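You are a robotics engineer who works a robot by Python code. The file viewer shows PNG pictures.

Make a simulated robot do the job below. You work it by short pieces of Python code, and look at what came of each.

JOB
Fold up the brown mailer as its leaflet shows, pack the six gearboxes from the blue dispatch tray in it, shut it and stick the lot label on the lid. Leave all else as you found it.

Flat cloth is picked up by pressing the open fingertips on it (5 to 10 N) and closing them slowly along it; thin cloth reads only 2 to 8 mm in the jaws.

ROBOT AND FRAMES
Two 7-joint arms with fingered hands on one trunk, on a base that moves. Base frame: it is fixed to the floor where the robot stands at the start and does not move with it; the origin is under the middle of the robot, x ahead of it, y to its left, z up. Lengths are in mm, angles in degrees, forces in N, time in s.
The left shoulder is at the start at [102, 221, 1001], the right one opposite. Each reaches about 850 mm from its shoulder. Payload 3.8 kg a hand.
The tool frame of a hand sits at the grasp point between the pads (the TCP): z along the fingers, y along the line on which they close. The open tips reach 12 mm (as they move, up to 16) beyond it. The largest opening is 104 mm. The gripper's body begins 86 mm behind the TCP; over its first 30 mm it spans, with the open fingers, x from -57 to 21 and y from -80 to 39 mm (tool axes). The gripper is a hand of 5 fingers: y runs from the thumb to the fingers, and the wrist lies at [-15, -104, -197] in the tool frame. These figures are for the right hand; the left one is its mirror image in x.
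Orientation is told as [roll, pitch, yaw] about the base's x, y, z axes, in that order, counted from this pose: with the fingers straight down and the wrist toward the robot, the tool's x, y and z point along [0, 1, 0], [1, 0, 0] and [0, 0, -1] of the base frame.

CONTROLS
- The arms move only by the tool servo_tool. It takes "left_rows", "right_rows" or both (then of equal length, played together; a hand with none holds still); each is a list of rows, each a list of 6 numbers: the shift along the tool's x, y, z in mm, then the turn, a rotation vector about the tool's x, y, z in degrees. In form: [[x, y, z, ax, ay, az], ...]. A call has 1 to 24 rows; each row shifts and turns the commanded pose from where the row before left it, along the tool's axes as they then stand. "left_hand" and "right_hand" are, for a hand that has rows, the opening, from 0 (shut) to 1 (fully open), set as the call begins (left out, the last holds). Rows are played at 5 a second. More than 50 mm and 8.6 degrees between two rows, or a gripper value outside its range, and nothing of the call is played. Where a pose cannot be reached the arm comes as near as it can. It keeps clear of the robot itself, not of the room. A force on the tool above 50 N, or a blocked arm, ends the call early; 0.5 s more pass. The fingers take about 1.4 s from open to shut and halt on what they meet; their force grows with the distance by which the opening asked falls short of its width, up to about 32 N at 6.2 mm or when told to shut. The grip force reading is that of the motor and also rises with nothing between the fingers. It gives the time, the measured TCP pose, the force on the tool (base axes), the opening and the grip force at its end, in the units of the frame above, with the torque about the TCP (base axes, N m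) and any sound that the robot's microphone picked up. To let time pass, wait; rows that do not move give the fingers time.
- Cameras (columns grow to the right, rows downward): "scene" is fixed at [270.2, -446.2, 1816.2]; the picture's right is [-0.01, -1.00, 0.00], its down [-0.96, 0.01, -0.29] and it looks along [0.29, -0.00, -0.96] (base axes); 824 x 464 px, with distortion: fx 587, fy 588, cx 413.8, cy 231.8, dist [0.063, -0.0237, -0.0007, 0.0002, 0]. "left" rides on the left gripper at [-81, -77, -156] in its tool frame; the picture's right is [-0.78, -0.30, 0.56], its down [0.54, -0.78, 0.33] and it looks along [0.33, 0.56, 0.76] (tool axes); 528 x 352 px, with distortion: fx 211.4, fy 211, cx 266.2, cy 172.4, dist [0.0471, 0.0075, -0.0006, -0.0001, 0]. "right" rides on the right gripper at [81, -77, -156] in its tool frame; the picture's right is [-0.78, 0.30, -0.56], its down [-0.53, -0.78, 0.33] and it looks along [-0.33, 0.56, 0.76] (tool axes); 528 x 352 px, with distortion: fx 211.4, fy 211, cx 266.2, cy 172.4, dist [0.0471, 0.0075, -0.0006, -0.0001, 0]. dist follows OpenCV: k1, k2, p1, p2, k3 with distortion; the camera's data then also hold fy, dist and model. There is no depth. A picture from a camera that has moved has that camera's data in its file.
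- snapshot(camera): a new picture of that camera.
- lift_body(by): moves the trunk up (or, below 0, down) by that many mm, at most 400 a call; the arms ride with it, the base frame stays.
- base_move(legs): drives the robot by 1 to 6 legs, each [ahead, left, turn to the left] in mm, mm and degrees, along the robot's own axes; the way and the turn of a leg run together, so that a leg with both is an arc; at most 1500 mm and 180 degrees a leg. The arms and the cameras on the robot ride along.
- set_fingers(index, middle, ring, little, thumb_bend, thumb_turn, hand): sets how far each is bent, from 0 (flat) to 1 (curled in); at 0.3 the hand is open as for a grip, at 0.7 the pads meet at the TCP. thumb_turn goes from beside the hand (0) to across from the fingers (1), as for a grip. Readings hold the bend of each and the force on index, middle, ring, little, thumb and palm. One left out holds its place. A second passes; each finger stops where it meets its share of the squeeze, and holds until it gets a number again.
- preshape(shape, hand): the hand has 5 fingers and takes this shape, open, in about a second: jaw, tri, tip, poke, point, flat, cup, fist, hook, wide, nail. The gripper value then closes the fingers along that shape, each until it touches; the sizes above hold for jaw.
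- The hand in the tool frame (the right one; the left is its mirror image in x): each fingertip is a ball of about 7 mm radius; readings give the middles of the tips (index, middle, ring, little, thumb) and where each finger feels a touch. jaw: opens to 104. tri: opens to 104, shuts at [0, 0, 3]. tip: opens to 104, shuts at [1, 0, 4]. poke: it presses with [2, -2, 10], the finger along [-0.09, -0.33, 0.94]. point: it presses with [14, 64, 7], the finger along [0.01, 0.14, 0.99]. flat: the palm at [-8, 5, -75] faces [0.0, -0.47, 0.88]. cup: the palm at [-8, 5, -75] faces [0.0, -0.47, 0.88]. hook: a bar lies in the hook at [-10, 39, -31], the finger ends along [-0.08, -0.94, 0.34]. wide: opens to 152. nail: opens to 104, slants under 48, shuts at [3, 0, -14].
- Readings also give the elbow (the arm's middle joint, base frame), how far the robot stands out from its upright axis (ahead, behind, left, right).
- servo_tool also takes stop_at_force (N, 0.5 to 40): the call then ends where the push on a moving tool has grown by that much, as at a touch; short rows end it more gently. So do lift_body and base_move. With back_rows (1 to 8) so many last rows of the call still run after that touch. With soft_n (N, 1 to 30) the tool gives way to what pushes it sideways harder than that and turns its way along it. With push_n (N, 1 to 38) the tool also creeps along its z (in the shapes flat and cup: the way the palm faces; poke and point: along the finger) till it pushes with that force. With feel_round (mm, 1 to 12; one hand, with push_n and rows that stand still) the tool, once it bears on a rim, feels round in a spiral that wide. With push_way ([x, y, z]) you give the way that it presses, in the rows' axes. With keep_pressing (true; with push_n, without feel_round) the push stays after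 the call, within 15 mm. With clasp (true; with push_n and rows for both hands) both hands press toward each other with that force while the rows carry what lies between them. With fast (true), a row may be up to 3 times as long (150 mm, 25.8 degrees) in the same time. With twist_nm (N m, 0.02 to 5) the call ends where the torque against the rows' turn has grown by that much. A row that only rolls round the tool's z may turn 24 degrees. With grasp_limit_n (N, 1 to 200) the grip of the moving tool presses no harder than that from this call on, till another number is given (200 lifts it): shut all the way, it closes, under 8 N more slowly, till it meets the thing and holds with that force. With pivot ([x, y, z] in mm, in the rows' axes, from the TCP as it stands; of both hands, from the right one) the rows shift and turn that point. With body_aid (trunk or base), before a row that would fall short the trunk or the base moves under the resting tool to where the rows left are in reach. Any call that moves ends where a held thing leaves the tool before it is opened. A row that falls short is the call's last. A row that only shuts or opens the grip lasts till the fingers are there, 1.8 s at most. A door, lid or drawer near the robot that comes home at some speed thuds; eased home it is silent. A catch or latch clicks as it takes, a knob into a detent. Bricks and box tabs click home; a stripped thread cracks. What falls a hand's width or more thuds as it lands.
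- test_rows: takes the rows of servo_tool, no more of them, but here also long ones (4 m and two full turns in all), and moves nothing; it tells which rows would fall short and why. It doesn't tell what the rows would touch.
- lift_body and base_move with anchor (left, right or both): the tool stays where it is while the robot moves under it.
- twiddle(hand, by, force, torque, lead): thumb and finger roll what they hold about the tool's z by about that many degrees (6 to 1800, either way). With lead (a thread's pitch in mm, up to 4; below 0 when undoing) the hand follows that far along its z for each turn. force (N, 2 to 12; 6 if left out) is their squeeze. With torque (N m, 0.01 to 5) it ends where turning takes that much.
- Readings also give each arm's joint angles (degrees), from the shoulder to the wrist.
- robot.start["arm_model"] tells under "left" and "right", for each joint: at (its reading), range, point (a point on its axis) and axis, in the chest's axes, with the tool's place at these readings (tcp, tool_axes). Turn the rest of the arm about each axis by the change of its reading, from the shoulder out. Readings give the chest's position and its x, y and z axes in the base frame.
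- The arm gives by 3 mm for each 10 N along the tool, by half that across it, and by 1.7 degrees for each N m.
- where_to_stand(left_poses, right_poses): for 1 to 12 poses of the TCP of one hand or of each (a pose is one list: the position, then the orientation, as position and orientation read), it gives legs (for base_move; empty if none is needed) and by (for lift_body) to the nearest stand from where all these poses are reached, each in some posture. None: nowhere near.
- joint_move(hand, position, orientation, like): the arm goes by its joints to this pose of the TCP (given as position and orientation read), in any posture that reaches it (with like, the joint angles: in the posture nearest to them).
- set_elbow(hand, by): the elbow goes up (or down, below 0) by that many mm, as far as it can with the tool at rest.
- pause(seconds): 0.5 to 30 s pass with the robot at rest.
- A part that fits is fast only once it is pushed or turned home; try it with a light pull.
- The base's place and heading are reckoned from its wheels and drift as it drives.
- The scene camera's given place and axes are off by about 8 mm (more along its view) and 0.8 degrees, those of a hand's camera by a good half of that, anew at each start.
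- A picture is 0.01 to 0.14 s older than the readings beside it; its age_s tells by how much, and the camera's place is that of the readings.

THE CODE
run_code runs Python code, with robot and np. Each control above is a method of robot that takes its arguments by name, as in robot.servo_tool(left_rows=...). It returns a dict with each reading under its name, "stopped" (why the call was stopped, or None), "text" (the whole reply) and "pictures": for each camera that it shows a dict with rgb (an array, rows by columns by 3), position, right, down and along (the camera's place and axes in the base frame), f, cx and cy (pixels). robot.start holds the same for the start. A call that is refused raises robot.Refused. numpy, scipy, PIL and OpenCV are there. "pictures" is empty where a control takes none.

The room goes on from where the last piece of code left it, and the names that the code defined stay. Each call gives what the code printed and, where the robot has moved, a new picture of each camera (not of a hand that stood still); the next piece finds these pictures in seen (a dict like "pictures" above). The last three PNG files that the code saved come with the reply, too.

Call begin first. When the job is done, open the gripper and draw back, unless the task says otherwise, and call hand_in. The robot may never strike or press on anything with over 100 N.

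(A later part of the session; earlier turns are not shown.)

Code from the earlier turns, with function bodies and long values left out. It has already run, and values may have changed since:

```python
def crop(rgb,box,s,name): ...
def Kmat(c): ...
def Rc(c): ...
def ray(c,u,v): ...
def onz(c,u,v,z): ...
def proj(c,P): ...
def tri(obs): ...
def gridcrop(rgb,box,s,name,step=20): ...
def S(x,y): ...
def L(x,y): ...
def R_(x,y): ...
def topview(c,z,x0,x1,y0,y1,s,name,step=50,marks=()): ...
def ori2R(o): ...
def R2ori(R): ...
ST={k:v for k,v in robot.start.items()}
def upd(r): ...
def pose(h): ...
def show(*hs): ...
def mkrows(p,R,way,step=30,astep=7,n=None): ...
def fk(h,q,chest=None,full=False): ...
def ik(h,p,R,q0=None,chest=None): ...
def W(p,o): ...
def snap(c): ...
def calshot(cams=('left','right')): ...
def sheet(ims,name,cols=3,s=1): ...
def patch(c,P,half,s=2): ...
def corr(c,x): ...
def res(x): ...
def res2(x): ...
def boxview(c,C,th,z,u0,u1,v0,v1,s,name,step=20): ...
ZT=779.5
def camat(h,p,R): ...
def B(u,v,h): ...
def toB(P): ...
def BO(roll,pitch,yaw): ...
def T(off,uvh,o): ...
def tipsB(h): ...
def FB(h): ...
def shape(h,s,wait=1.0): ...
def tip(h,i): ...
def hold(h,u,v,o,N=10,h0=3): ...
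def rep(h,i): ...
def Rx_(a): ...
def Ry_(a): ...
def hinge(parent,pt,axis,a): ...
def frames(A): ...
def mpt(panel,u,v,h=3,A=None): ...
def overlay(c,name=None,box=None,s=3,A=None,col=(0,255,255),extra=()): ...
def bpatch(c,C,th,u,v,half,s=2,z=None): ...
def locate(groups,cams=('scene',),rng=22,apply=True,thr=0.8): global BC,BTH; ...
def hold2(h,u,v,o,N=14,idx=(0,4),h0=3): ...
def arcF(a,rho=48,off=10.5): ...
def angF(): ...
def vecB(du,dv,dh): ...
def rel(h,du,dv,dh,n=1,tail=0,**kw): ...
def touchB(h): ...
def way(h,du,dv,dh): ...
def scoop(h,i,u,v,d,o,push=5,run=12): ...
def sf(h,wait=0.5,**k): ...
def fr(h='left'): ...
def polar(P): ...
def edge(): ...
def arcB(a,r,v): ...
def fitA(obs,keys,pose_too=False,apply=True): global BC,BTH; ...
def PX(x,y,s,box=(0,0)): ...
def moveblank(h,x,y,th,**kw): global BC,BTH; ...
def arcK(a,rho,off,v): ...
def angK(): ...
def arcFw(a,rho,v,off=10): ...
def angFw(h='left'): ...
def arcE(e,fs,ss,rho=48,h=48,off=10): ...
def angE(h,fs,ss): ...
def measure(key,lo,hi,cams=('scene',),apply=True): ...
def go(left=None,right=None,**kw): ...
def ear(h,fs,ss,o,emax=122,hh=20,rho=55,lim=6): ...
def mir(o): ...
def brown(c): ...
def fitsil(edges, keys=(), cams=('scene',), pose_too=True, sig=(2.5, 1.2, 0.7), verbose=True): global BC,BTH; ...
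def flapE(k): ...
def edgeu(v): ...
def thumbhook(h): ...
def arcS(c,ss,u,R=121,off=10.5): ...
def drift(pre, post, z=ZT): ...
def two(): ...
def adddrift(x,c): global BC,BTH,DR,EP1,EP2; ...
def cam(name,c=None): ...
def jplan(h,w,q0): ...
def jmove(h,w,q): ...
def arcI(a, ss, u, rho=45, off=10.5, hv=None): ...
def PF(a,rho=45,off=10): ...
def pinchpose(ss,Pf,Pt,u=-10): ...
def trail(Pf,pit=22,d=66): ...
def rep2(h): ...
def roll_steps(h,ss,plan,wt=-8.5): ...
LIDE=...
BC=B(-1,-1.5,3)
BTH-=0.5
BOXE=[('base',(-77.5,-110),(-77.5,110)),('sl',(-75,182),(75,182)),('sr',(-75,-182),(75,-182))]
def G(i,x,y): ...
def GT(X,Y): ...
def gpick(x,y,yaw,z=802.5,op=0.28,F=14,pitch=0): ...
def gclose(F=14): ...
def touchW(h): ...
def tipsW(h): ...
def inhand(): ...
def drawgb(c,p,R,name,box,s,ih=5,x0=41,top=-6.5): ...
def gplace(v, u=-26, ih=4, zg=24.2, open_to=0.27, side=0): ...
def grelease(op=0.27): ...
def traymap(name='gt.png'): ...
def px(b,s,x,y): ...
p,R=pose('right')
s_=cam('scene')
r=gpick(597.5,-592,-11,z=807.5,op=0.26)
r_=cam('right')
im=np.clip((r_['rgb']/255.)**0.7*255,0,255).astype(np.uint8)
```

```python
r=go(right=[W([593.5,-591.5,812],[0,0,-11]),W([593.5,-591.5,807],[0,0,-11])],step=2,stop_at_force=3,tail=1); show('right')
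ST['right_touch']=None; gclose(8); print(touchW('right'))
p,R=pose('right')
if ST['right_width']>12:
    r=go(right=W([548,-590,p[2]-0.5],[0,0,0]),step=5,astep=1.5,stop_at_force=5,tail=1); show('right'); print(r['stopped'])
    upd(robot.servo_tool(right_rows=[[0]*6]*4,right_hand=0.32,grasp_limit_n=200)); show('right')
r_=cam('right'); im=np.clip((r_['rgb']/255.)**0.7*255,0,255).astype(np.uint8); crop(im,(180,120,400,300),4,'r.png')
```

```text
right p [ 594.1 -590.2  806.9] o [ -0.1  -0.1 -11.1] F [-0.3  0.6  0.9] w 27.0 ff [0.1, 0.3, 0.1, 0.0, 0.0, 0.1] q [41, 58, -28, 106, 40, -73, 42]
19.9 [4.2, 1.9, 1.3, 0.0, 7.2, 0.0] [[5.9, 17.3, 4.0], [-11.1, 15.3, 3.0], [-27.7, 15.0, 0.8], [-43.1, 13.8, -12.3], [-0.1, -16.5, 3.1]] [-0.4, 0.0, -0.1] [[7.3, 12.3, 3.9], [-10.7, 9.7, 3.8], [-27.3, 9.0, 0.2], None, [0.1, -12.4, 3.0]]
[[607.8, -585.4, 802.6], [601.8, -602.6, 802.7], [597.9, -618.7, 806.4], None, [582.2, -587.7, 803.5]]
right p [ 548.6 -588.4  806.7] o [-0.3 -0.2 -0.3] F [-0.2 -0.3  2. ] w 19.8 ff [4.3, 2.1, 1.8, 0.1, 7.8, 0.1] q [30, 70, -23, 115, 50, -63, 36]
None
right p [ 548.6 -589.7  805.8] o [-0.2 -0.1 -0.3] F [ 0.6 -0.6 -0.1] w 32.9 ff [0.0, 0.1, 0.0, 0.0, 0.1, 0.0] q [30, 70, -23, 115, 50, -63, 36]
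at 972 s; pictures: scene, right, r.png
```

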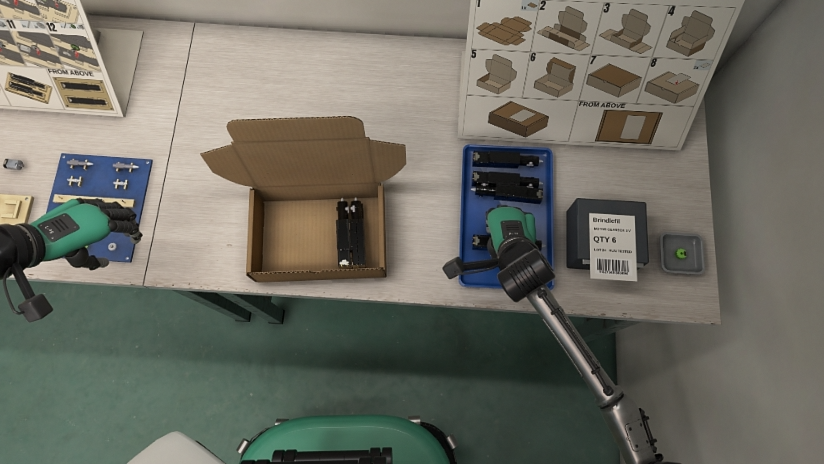

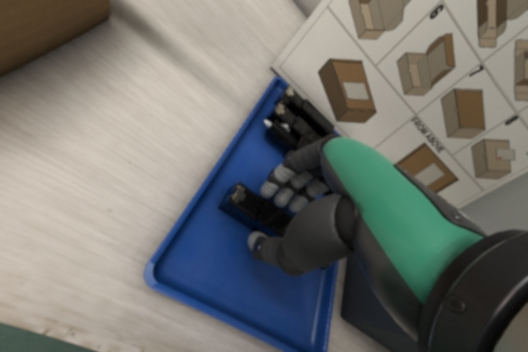

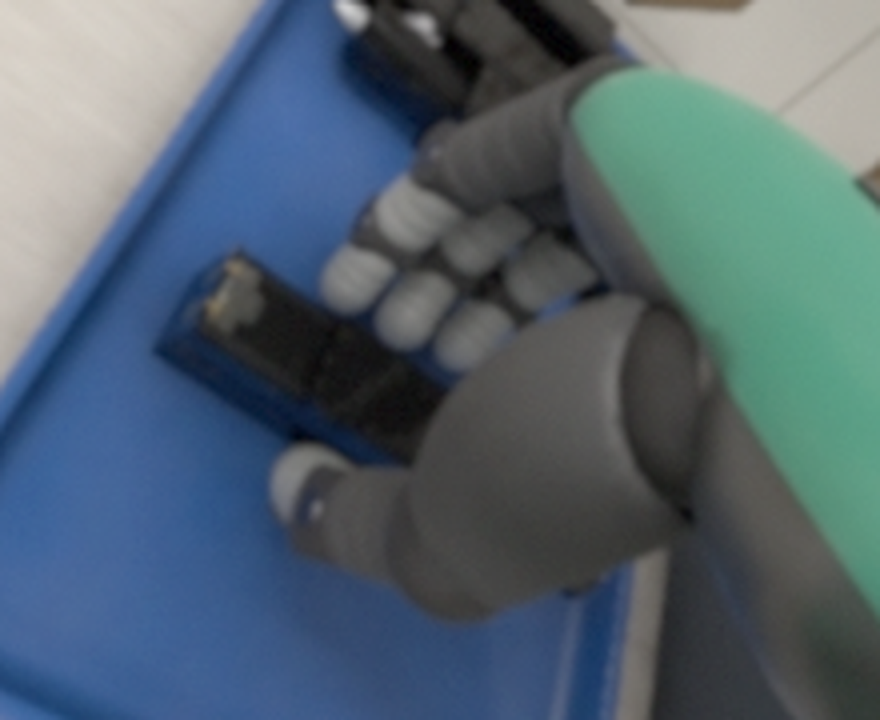

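```python
r=go(right=[W([548.5,-596,806],[0,0,-3]),W([548.5,-596,790],[0,0,-3])],step=2,stop_at_force=3,tail=1); show('right'); print(r['stopped'],touchW('right'))
zf=pose('right')[0][2]
r=go(right=W([548.5,-596,max(zf+2.5,797.5)],[0,0,-3]),step=2,tail=1); show('right')
t0=np.array(ST['right_torque']); f0=np.array(upd(robot.pause(seconds=1.5))['right_force']); t0=np.array(ST['right_torque'])
ST['right_touch']=None; gclose(20); print(touchW('right')); ih=inhand(); print(ih)
p,R=pose('right'); zg=p[2]-ZT; print('zg',zg)
ca=cam('right')
r=go(right=[(p+[0,0,12],R)],step=4,sync=True,tail=1); upd(robot.pause(seconds=3)); show('right'); print(np.array(ST['right_force'])-f0,np.array(ST['right_torque'])-t0,ST['right_touch'])
cb=cam('right')
g=lambda c:np.clip((c['rgb']/255.)**0.6*255,0,255).astype(np.uint8)
crop(np.hstack([g(ca)[150:290,200:350],g(cb)[150:290,200:350]]),(0,0,300,140),5,'r.png')
```

```text
STOPPED: stopped in row 11 (right hand): the force on the tool changed by as much as was asked; the commanded pose now lies on the row's line, as far along as the tool got
right p [ 549.3 -595.8  796.2] o [-0.1 -0.1 -2.9] F [0.6 0.  1.6] w 33.1 ff [0.3, 0.0, 0.0, 0.1, 0.8, 0.0] q [29, 70, -23, 114, 48, -63, 38]
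stopped in row 11 (right hand): the force on the tool changed by as much as was asked; the commanded pose now lies on the row's line, as far along as the tool got [[574.3, -587.5, 784.5], None, None, None, [521.8, -590.1, 783.8]]
right p [ 549.  -596.7  797.9] o [-0.2 -0.1 -2.9] F [-0.9  0.4  0.6] w 33.1 ff [0.1, 0.0, 0.0, 0.1, 0.0, 0.0] q [29, 70, -23, 115, 48, -63, 39]
15.1 [12.1, 4.6, 2.9, 0.3, 19.8, 0.0] [[5.5, 16.1, 4.1], [-11.3, 14.0, 3.8], [-26.7, 11.2, -0.1], [-42.5, 11.0, -11.8], [0.3, -17.5, 2.7]] [1.0, 0.3, 0.4] [[6.0, 12.1, 5.2], [-10.6, 10.0, 4.6], [-25.9, 7.0, 0.4], None, [0.0, -11.7, 4.0]]
[[561.5, -591.0, 793.1], [558.6, -607.5, 793.7], [554.8, -622.6, 798.0], None, [537.4, -595.8, 794.3]]
9.0569284171038
zg 18.799999999999955
right p [ 548.8 -596.2  810.3] o [-0.1 -0.1 -2.9] F [-0.9 -1.  -0.8] w 14.6 ff [11.0, 3.9, 3.0, 1.0, 19.0, 0.1] q [30, 71, -22, 116, 50, -64, 38]
[-1.2 -1.4 -0.7] [0. 0. 0.] [[4.8, 11.2, 3.9], [-11.0, 9.4, 3.4], [-27.5, 8.2, 0.0], [-42.1, 6.9, -11.5], [-1.1, -13.0, 2.7]]
at 983 s; pictures: scene, right, r.png
```

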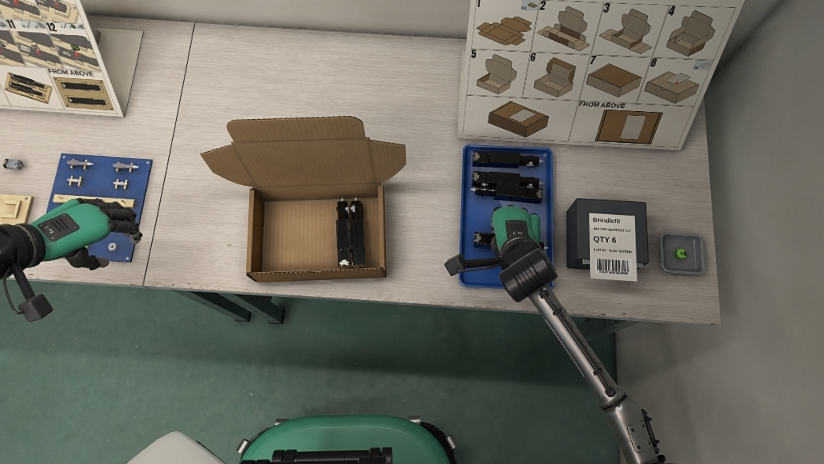

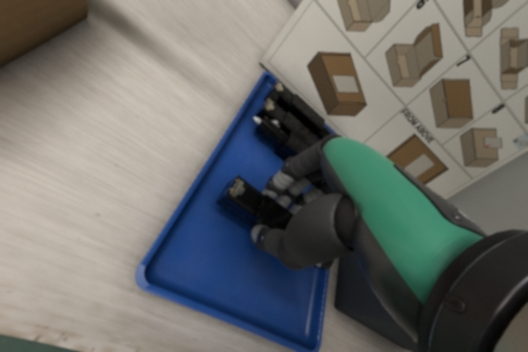

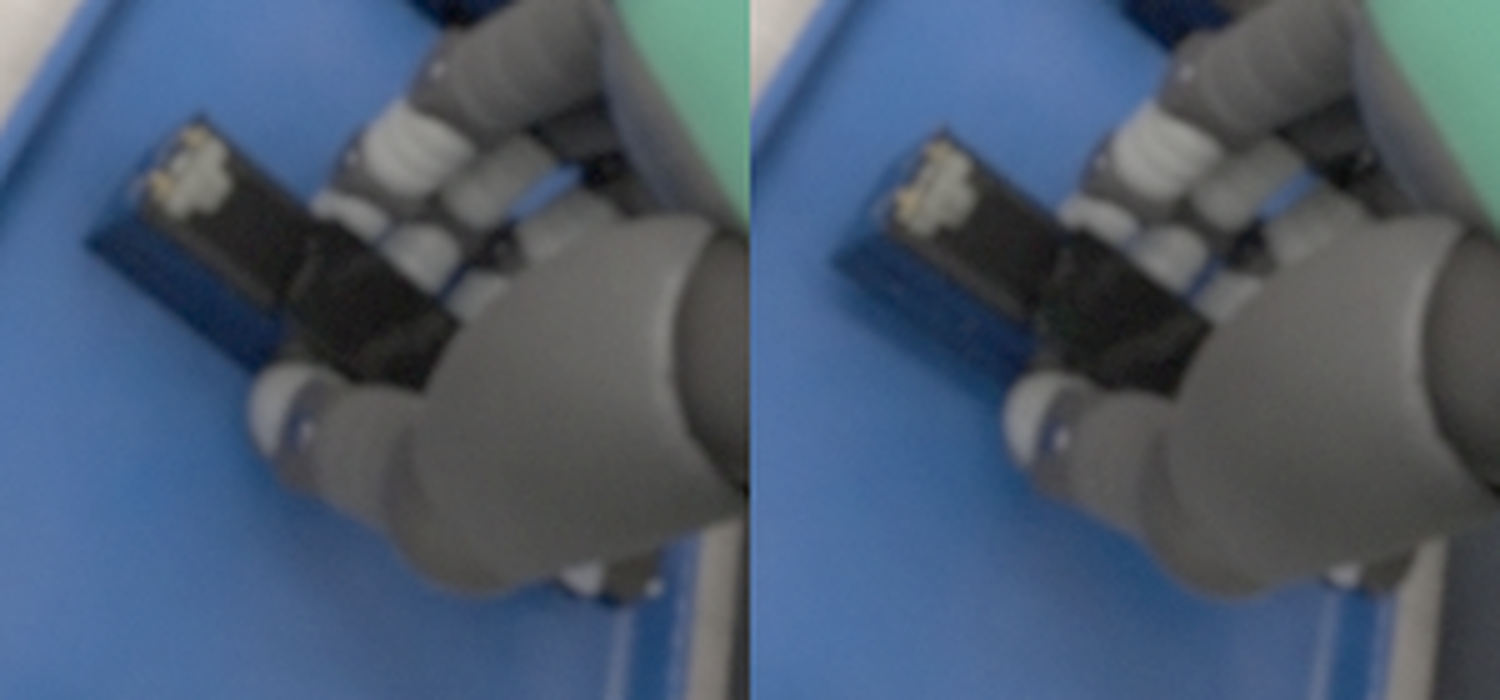

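```python
def carry(v,u,ih,hc=104):
    p,R=pose('right')
    for w in ([(np.array([p[0],p[1],850.]),R)],[W([530,-540,ZT+hc],[0,0,45])],[T([0,0,0],(u-10,-190,hc),(0,0,75))],[T([0,0,0],(u,-90,hc),(0,0,90+ih)),T([0,0,0],(u,v,hc-4),(0,0,90+ih))]):
        r=go(right=w,step=13,astep=4,tail=1); print(ST['right_width'],ST['right_finger forces'],ST['right_joint angles'])
        if r['stopped'] or 'out of reach' in r['text']: print(r['stopped']); return False
    return True
ih=inhand(); print(ih)
ok=carry(12,-15,6.5); print(ok,inhand())
s_=cam('scene'); p,R=pose('right')
drawgb(s_,p,R,'d1.png',(240,160,420,300),5,ih=6.5,x0=47,top=-9)
r_=cam('right'); r_['rgb']=g(r_); drawgb(r_,p,R,'d2.png',(170,110,400,310),4,ih=6.5,x0=47,top=-9)
```

```text
5.297918210396961
14.5 [11.0, 3.9, 3.1, 0.9, 19.0, 0.0] [33.3, 71.8, -19.9, 117.0, 53.8, -69.1, 37.2]
14.1 [11.3, 3.5, 3.4, 0.6, 18.9, 0.1] [41.0, 67.3, -19.3, 110.7, 85.8, -71.5, -17.5]
14.1 [12.5, 2.7, 3.1, 0.5, 18.8, 0.0] [58.5, 47.9, -30.7, 96.0, 89.6, -88.0, -43.7]
14.1 [12.4, 2.2, 3.0, 0.5, 18.2, 0.0] [72.0, 19.6, -46.2, 81.9, 83.7, -90.2, -48.2]
True 6.207837342809818
at 993 s; pictures: scene, right, d1.png, d2.png
```

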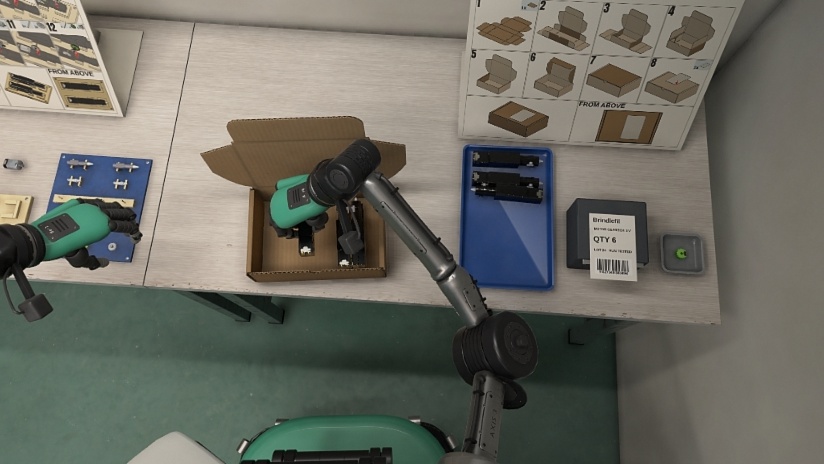

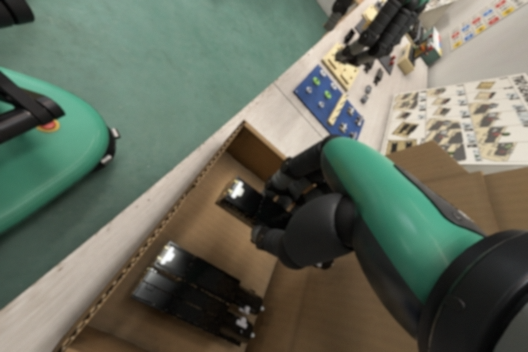

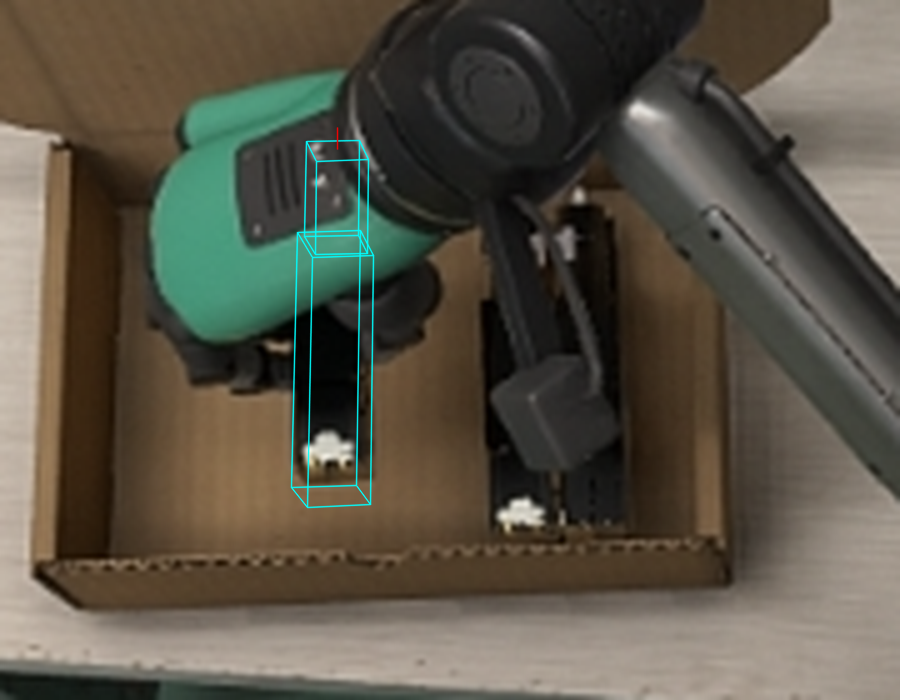

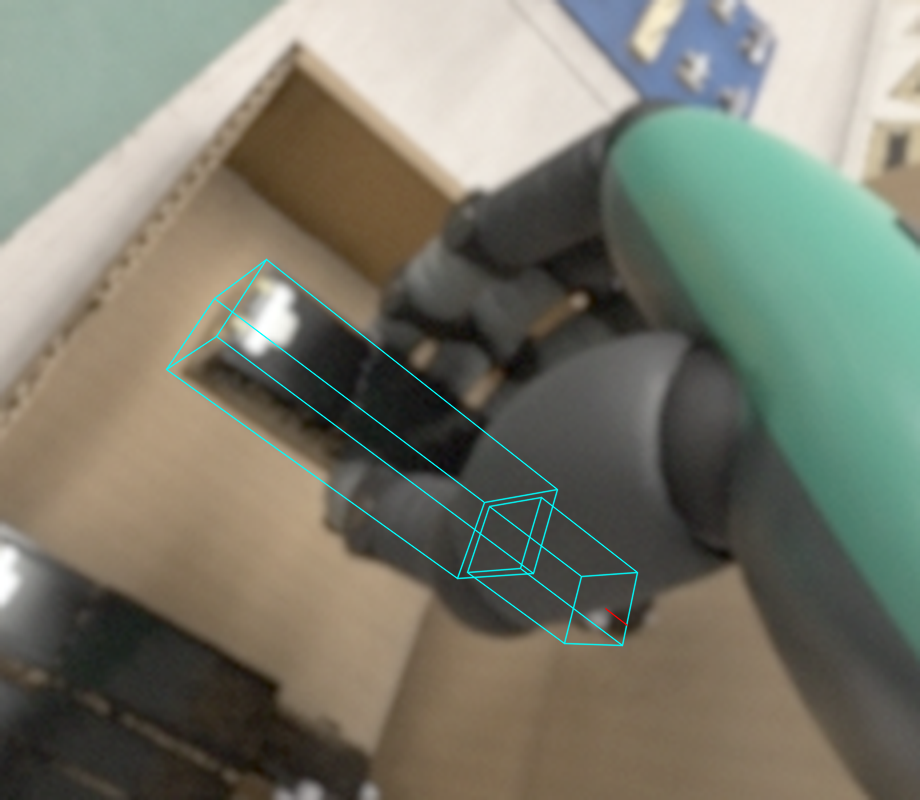

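```python
def lower(v,u,ih,zg,pitch=0):
    o=(0,pitch,90+ih)
    r=go(right=[T([0,0,0],(u,v,98),o),T([0,0,0],(u,v,zg+16),o)],step=6,stop_at_force=3,tail=2)
    if r['stopped']: rep2('right'); return False
    r=go(right=T([0,0,0],(u,v,zg-5),o),step=2,stop_at_force=2.5); print('down',toB(pose('right')[0]),FB('right'),ST['right_finger forces'],r['stopped'])
    return True
ok=lower(12,-20,6.5,zg)
r_=cam('right'); crop(g(r_),(150,110,400,330),4,'r.png')
s_=cam('scene'); crop(s_['rgb'],(240,160,420,300),5,'sc.png')
```

```text
STOPPED: stopped in row 11 (right hand): the force on the tool changed by as much as was asked; the commanded pose now lies on the row's line, as far along as the tool got
down [-19.6  12.9  18.3] [0.4 0.2 1.4] [12.8, 2.1, 3.5, 0.2, 19.0, 0.0] stopped in row 11 (right hand): the force on the tool changed by as much as was asked; the commanded pose now lies on the row's line, as far along as the tool got
at 999 s; pictures: scene, right, r.png, sc.png
```

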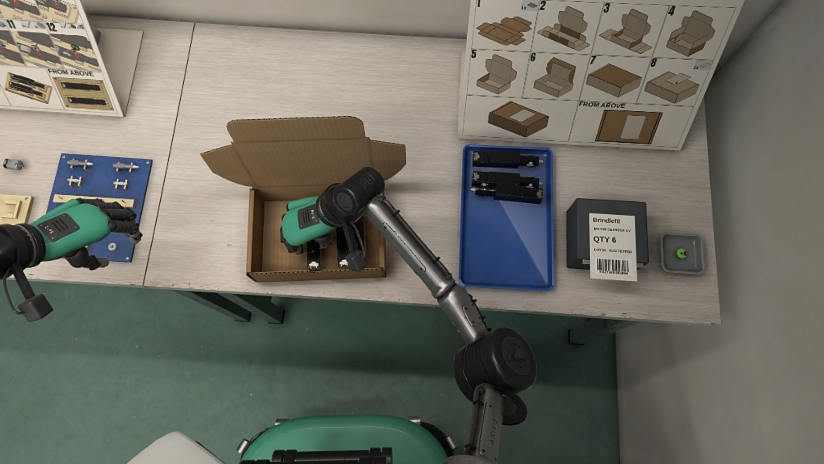

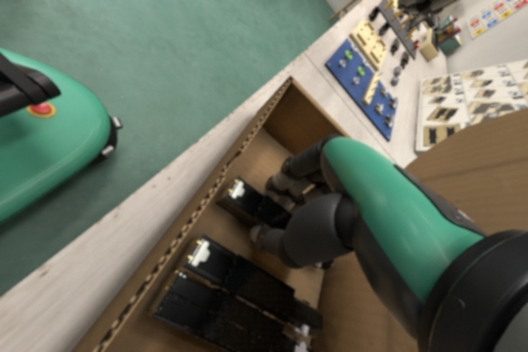

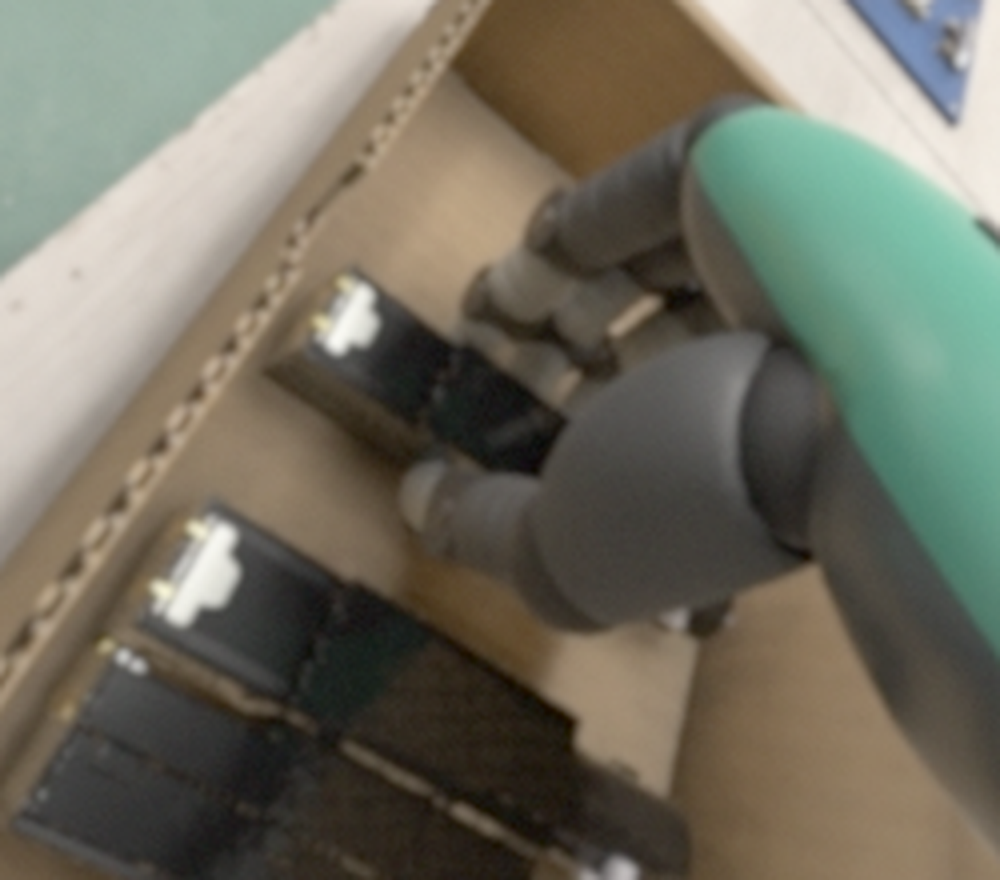

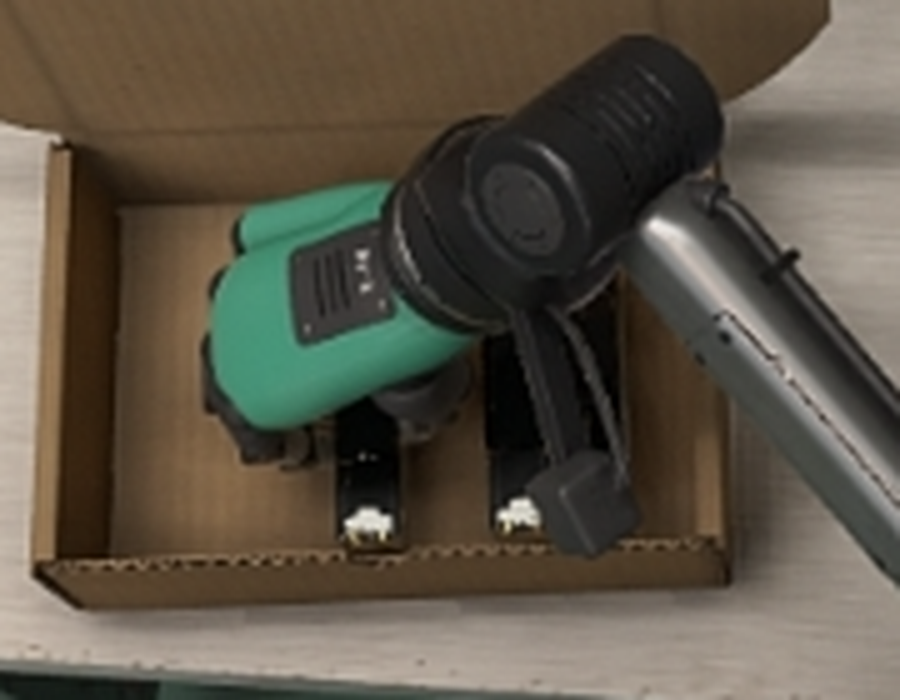

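```python
grelease(0.27)
shape('right','poke',0.6)
print(ST['right_fingertips'])
s_=cam('scene'); boxview(s_,BC,BTH,805,-100,100,-130,130,4,'bv.png');
```

```text
released 28.2 [0.0, 0.0, 0.1, 0.1, 0.0, 0.1] [-0.7 -0.3  0. ]
right poke [[1.2, 0.6, 2.1], [-8.6, -4.1, -46.1], [-25.0, -7.0, -55.1], [-37.3, -8.4, -61.3], [5.5, -2.4, -40.7]]
[[1.2, 0.6, 2.1], [-8.6, -4.1, -46.1], [-25.0, -7.0, -55.1], [-37.3, -8.4, -61.3], [5.5, -2.4, -40.7]]
at 1005 s; pictures: scene, right, bv.png
```

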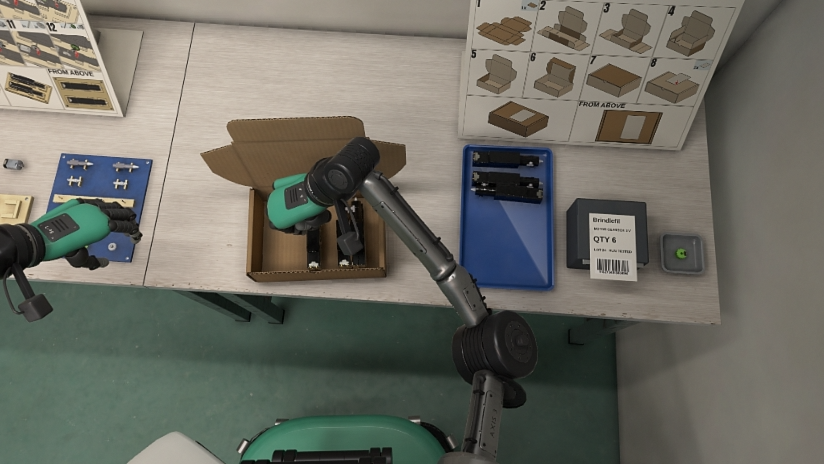

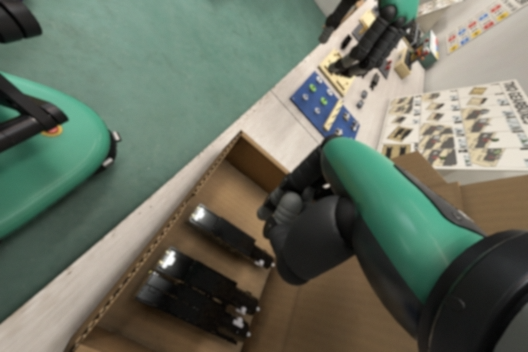

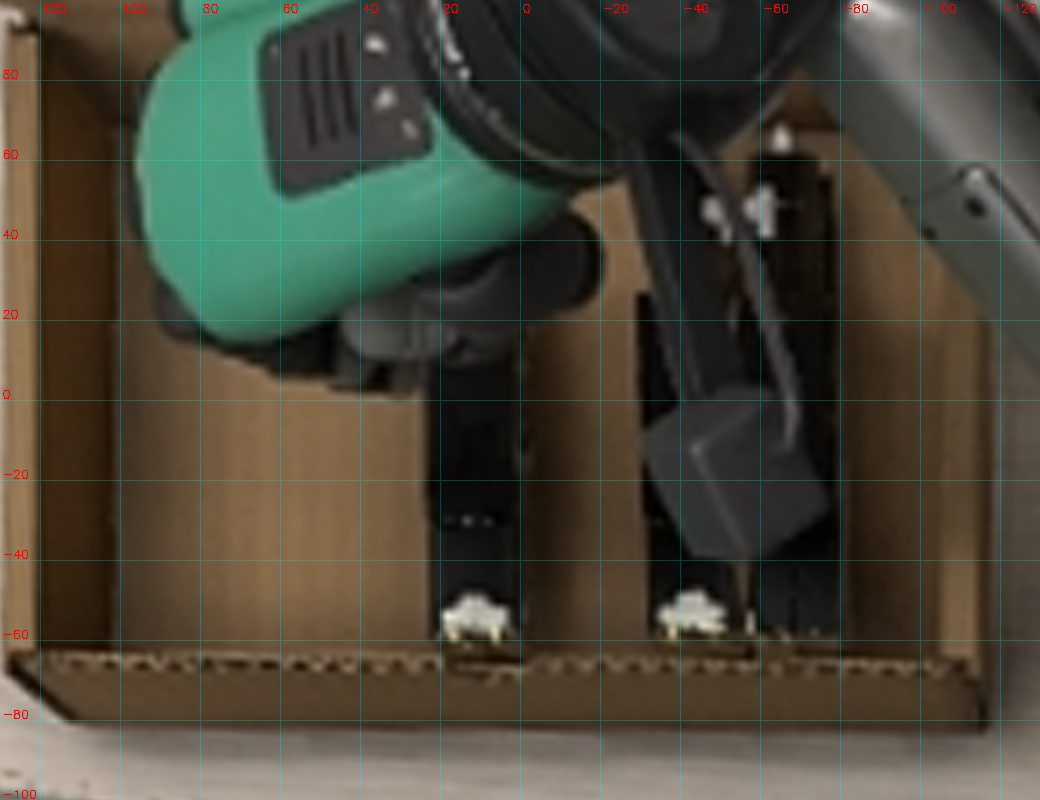

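```python
PK=[1.8,-0.5,2.5]
def rake(v0,v1,u=-14,pitch=-12,h=13.5,F=4):
    o=(0,pitch,90)
    r=go(right=[T(PK,(u,v0,100),o),T(PK,(u,v0,40),o)],step=12,astep=4,tail=1,stop_at_force=4)
    if r['stopped']: rep2('right'); return
    r=go(right=[T(PK,(u,v0,h),o)],step=4,tail=1,stop_at_force=3); print(tipsB('right')[0])
    if r['stopped']: rep2('right'); return
    r=go(right=[T(PK,(u,v1,h),o)],step=4,tail=2,stop_at_force=F); print(tipsB('right')[0],FB('right'),ST['right_finger forces'])
    v=tipsB('right')[0][1]
    go(right=[T(PK,(u,v+5,h+2),o),T(PK,(u,v+5,100),o)],step=15,tail=1,sync=True)
rake(38,-10)
r=go(right=W([500,-500,935],[0,0,50]),step=20,astep=5,tail=2); show('right')
fitsil(BOXE+LIDE,keys=('lid',))
s_=cam('scene'); boxview(s_,BC,BTH,805,-100,100,-130,130,4,'bv.png');
```

```text
[-13.5  38.4  14.4]
[-13.9  -9.4  13. ] [-0.2  0.9  0.2] [0.2, 0.0, 0.1, 0.0, 0.0, 0.0]
right p [ 499.4 -498.3  935.6] o [ 0.   0.1 50.1] F [ 0.2 -0.4  0.6] w 0.1 ff [0.0, 0.0, 0.1, 0.0, 0.0, 0.0] q [46, 64, -16, 118, 87, -81, -13]
box [ 571.8 -276.2  782.6] 1.63 {'lid': -6.5} score 0.254
at 1019 s; pictures: scene, right, bv.png
```

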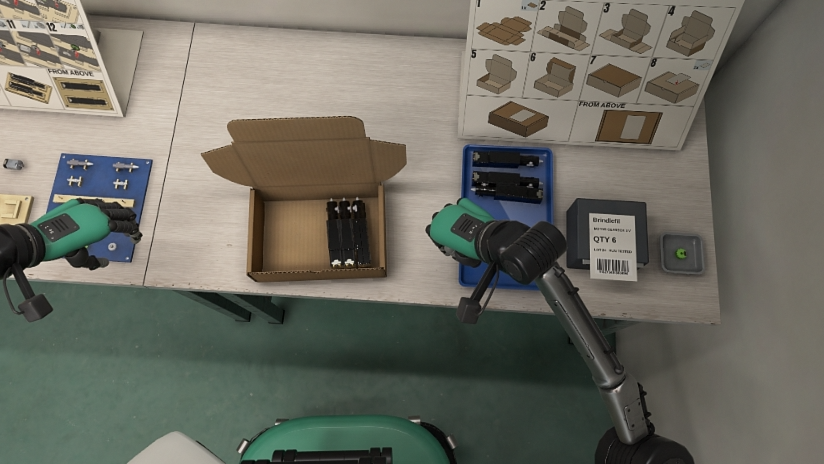

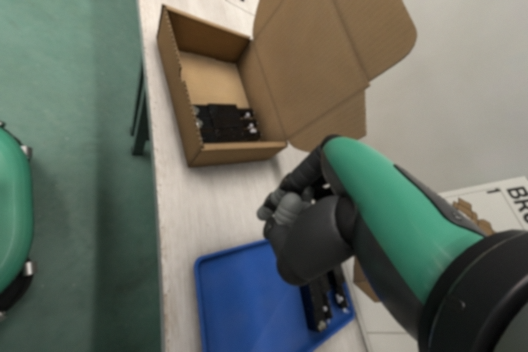

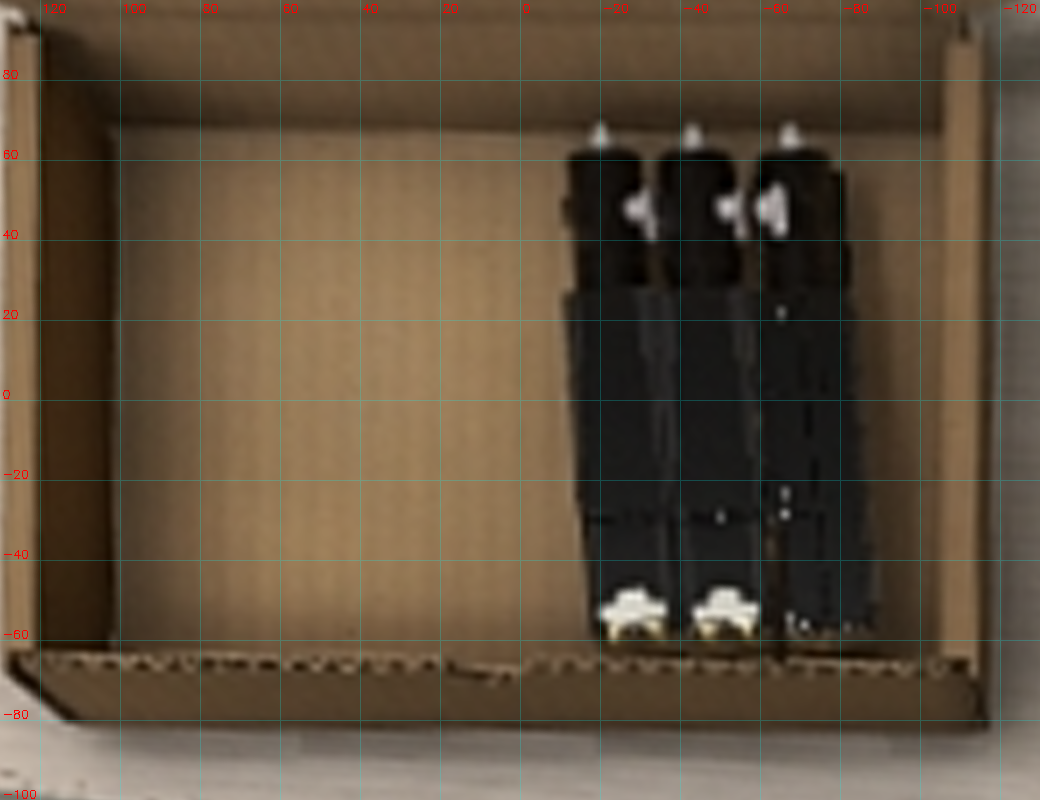

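```python
s_=cam('scene'); s_['rgb']=g(s_); topview(s_,805,590,770,-720,-520,6,'gt.png',step=10)
r=go(right=W([590,-590,900],[0,0,0]),step=20,astep=5,tail=2); show('right')
r_=cam('right'); crop(g(r_),(170,90,370,250),5,'r.png')
```

```text
right p [ 590.4 -590.4  902.1] o [0.2 0.2 0.1] F [ 0.2  0.8 -0.6] w 0.1 ff [0.0, 0.0, 0.0, 0.0, 0.0, 0.0] q [49, 60, -23, 108, 55, -80, 26]
at 1022 s; pictures: scene, right, gt.png, r.png
```

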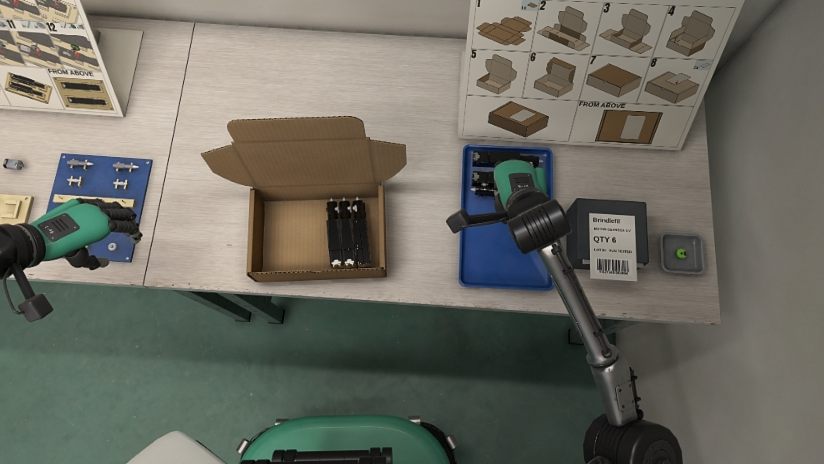

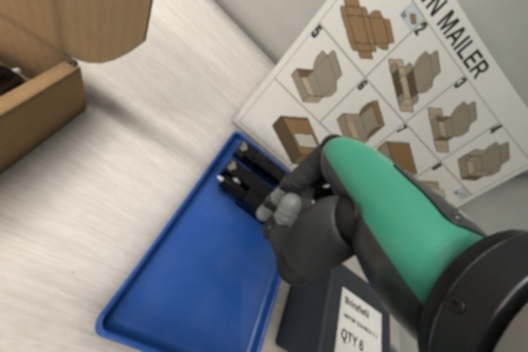

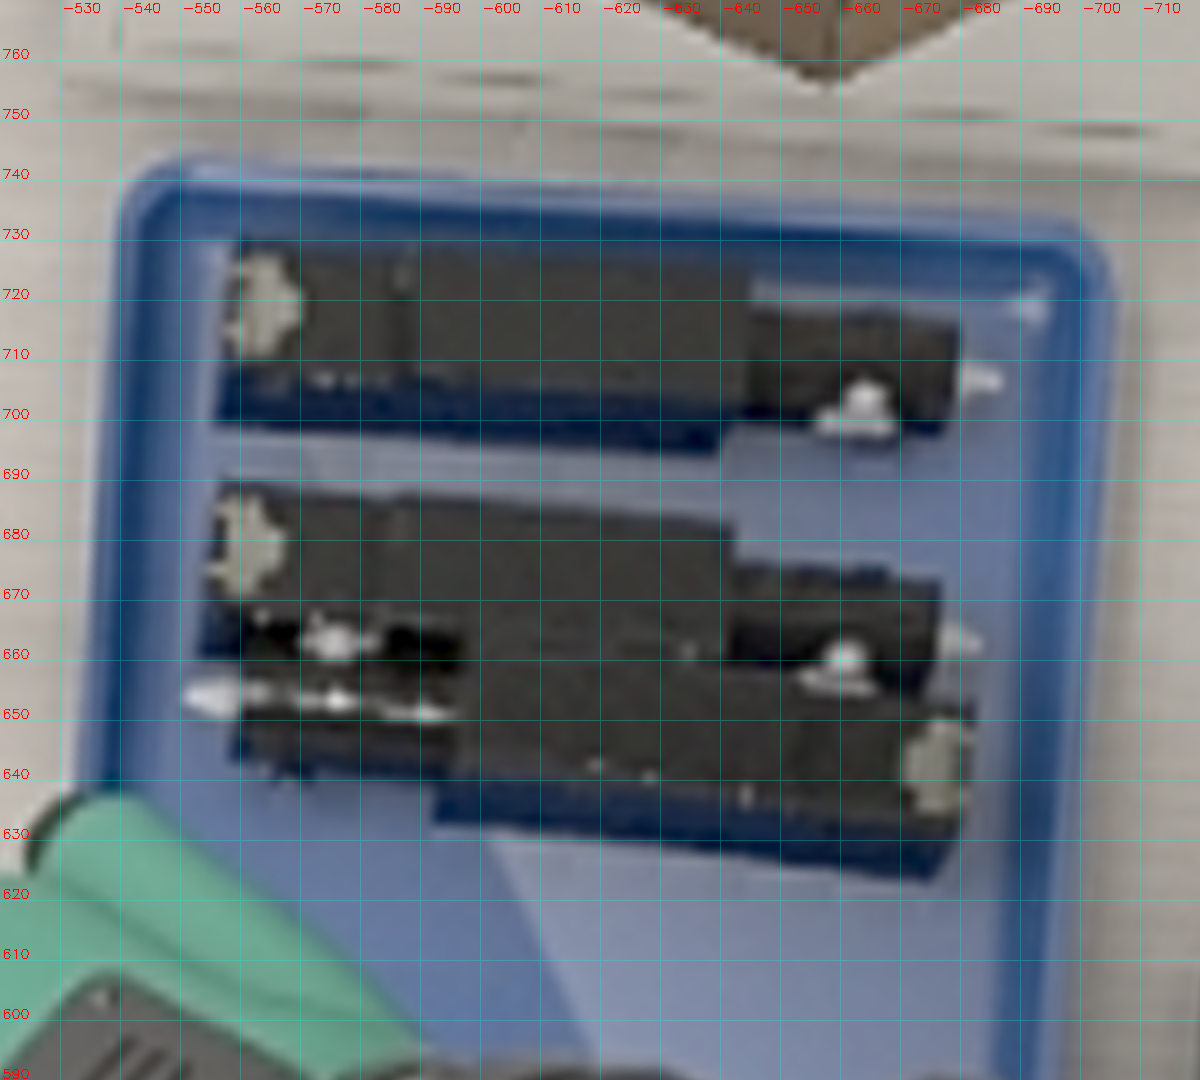

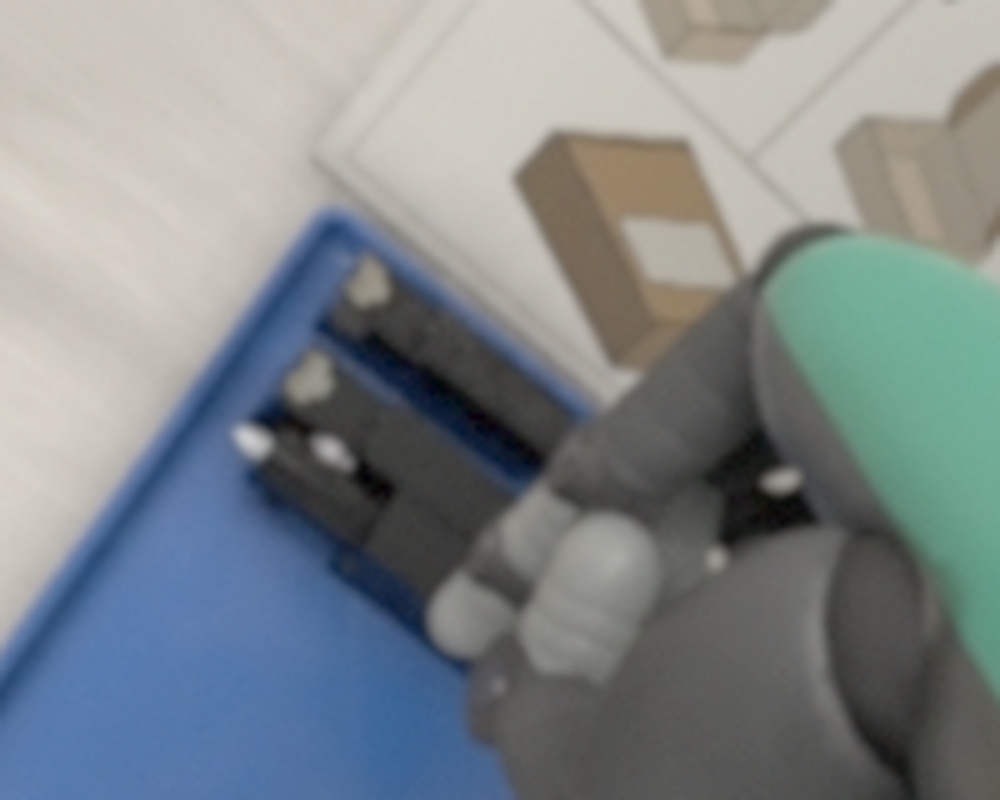

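```python
def PW(x,y,z,o): 
    R=ori2R(o); return (np.array([x,y,z],float)-R@np.array(PK),R)
o=[0,-12,-4]
r=go(right=[PW(694.5,-615,860,o),PW(694.5,-615,820,o)],step=15,astep=4,tail=2); show('right'); print(tipsW('right')[0],'out of reach' in r['text'])
r=go(right=[PW(694.5,-615,796,o)],step=2,tail=2,stop_at_force=3); print(tipsW('right')[0],ST['right_force'],touchW('right'))
r_=cam('right'); crop(g(r_),(170,120,370,280),5,'r.png')
```

```text
right p [ 694.1 -616.9  823.1] o [  0.2 -11.9  -3.7] F [ 0.   0.4 -1.1] w 0.1 ff [0.1, 0.0, 0.0, 0.0, 0.0, 0.0] q [49, 48, -28, 87, 38, -57, 23]
[ 695.2 -615.8  821.2] False
STOPPED: stopped in row 5 (right hand): the force on the tool changed by as much as was asked; the commanded pose now lies on the row's line, as far along as the tool got
[ 695.1 -616.1  817.6] [0.0, 0.5, 1.2] [[700.1, -612.6, 810.2], None, None, None, None]
at 1026 s; pictures: scene, right, r.png
```

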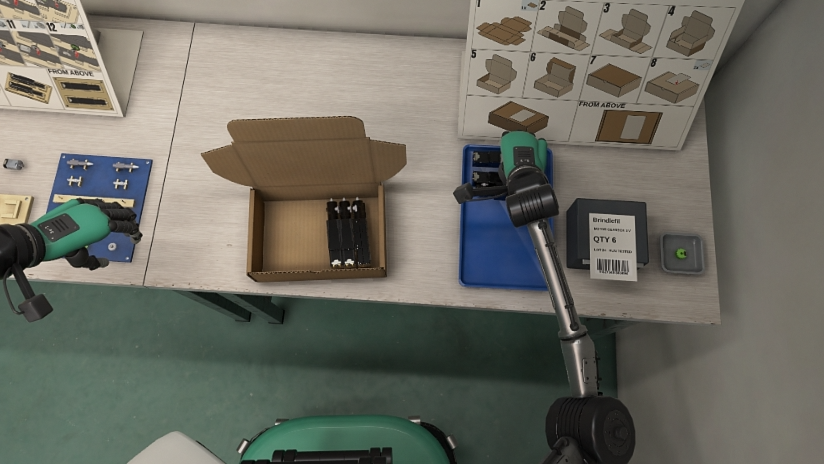

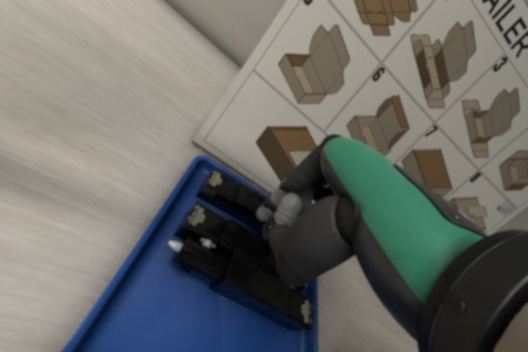

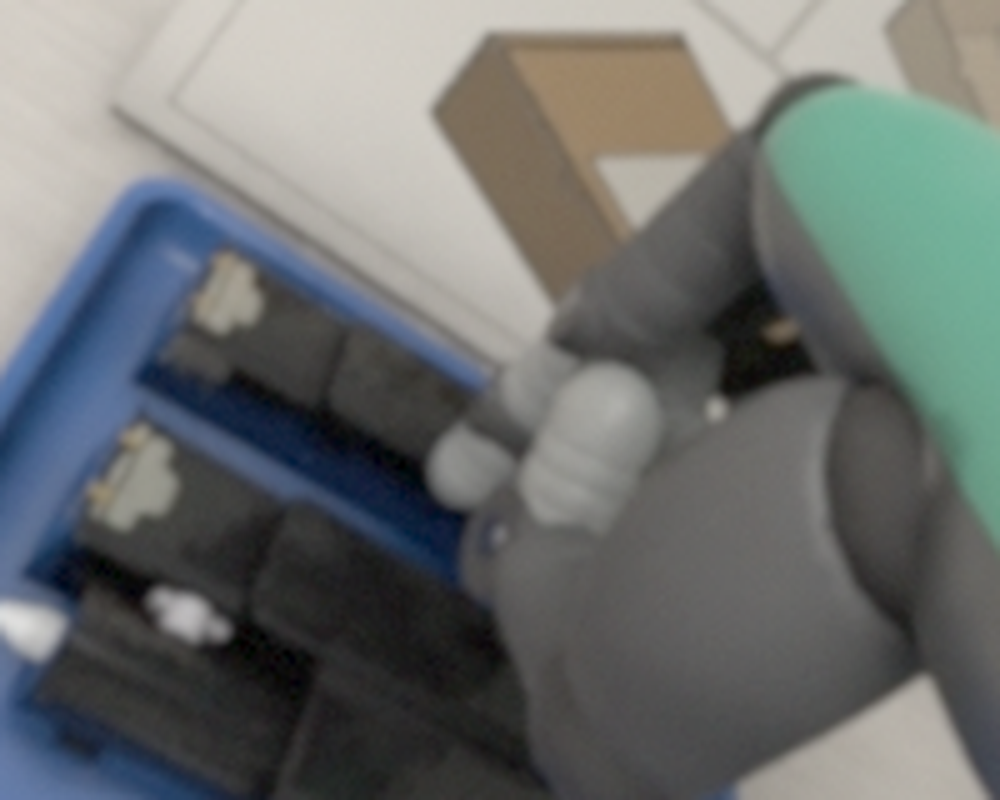

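```python
r=go(right=[PW(688.5,-615,818,o),PW(688,-615,804,o)],step=2,tail=2,stop_at_force=3); print(tipsW('right')[0],ST['right_force'],touchW('right'))
z=tipsW('right')[0][2]
if z<812:
    r=go(right=[PW(680,-615,min(z,806),o),PW(676,-615,797,o),PW(610,-613,796,o)],step=3,tail=2,stop_at_force=4); print(tipsW('right')[0],ST['right_force'],touchW('right'))
    x=tipsW('right')[0][0]
    r=go(right=[PW(x+5,-613,799,o),PW(x+5,-613,870,o),W([590,-500,920],[0,0,15])],step=15,astep=4,tail=2,sync=True)
s_=cam('scene'); s_['rgb']=g(s_); topview(s_,810,520,770,-720,-520,4,'gt.png',step=10);
```

```text
[ 690.2 -614.9  804.9] [-0.6, 0.1, 0.3] [[695.2, -611.4, 797.5], None, None, None, None]
[ 611.6 -611.4  797.8] [0.5, 0.1, 0.8] [[616.6, -607.9, 790.4], None, None, None, None]
at 1039 s; pictures: scene, right, gt.png
```

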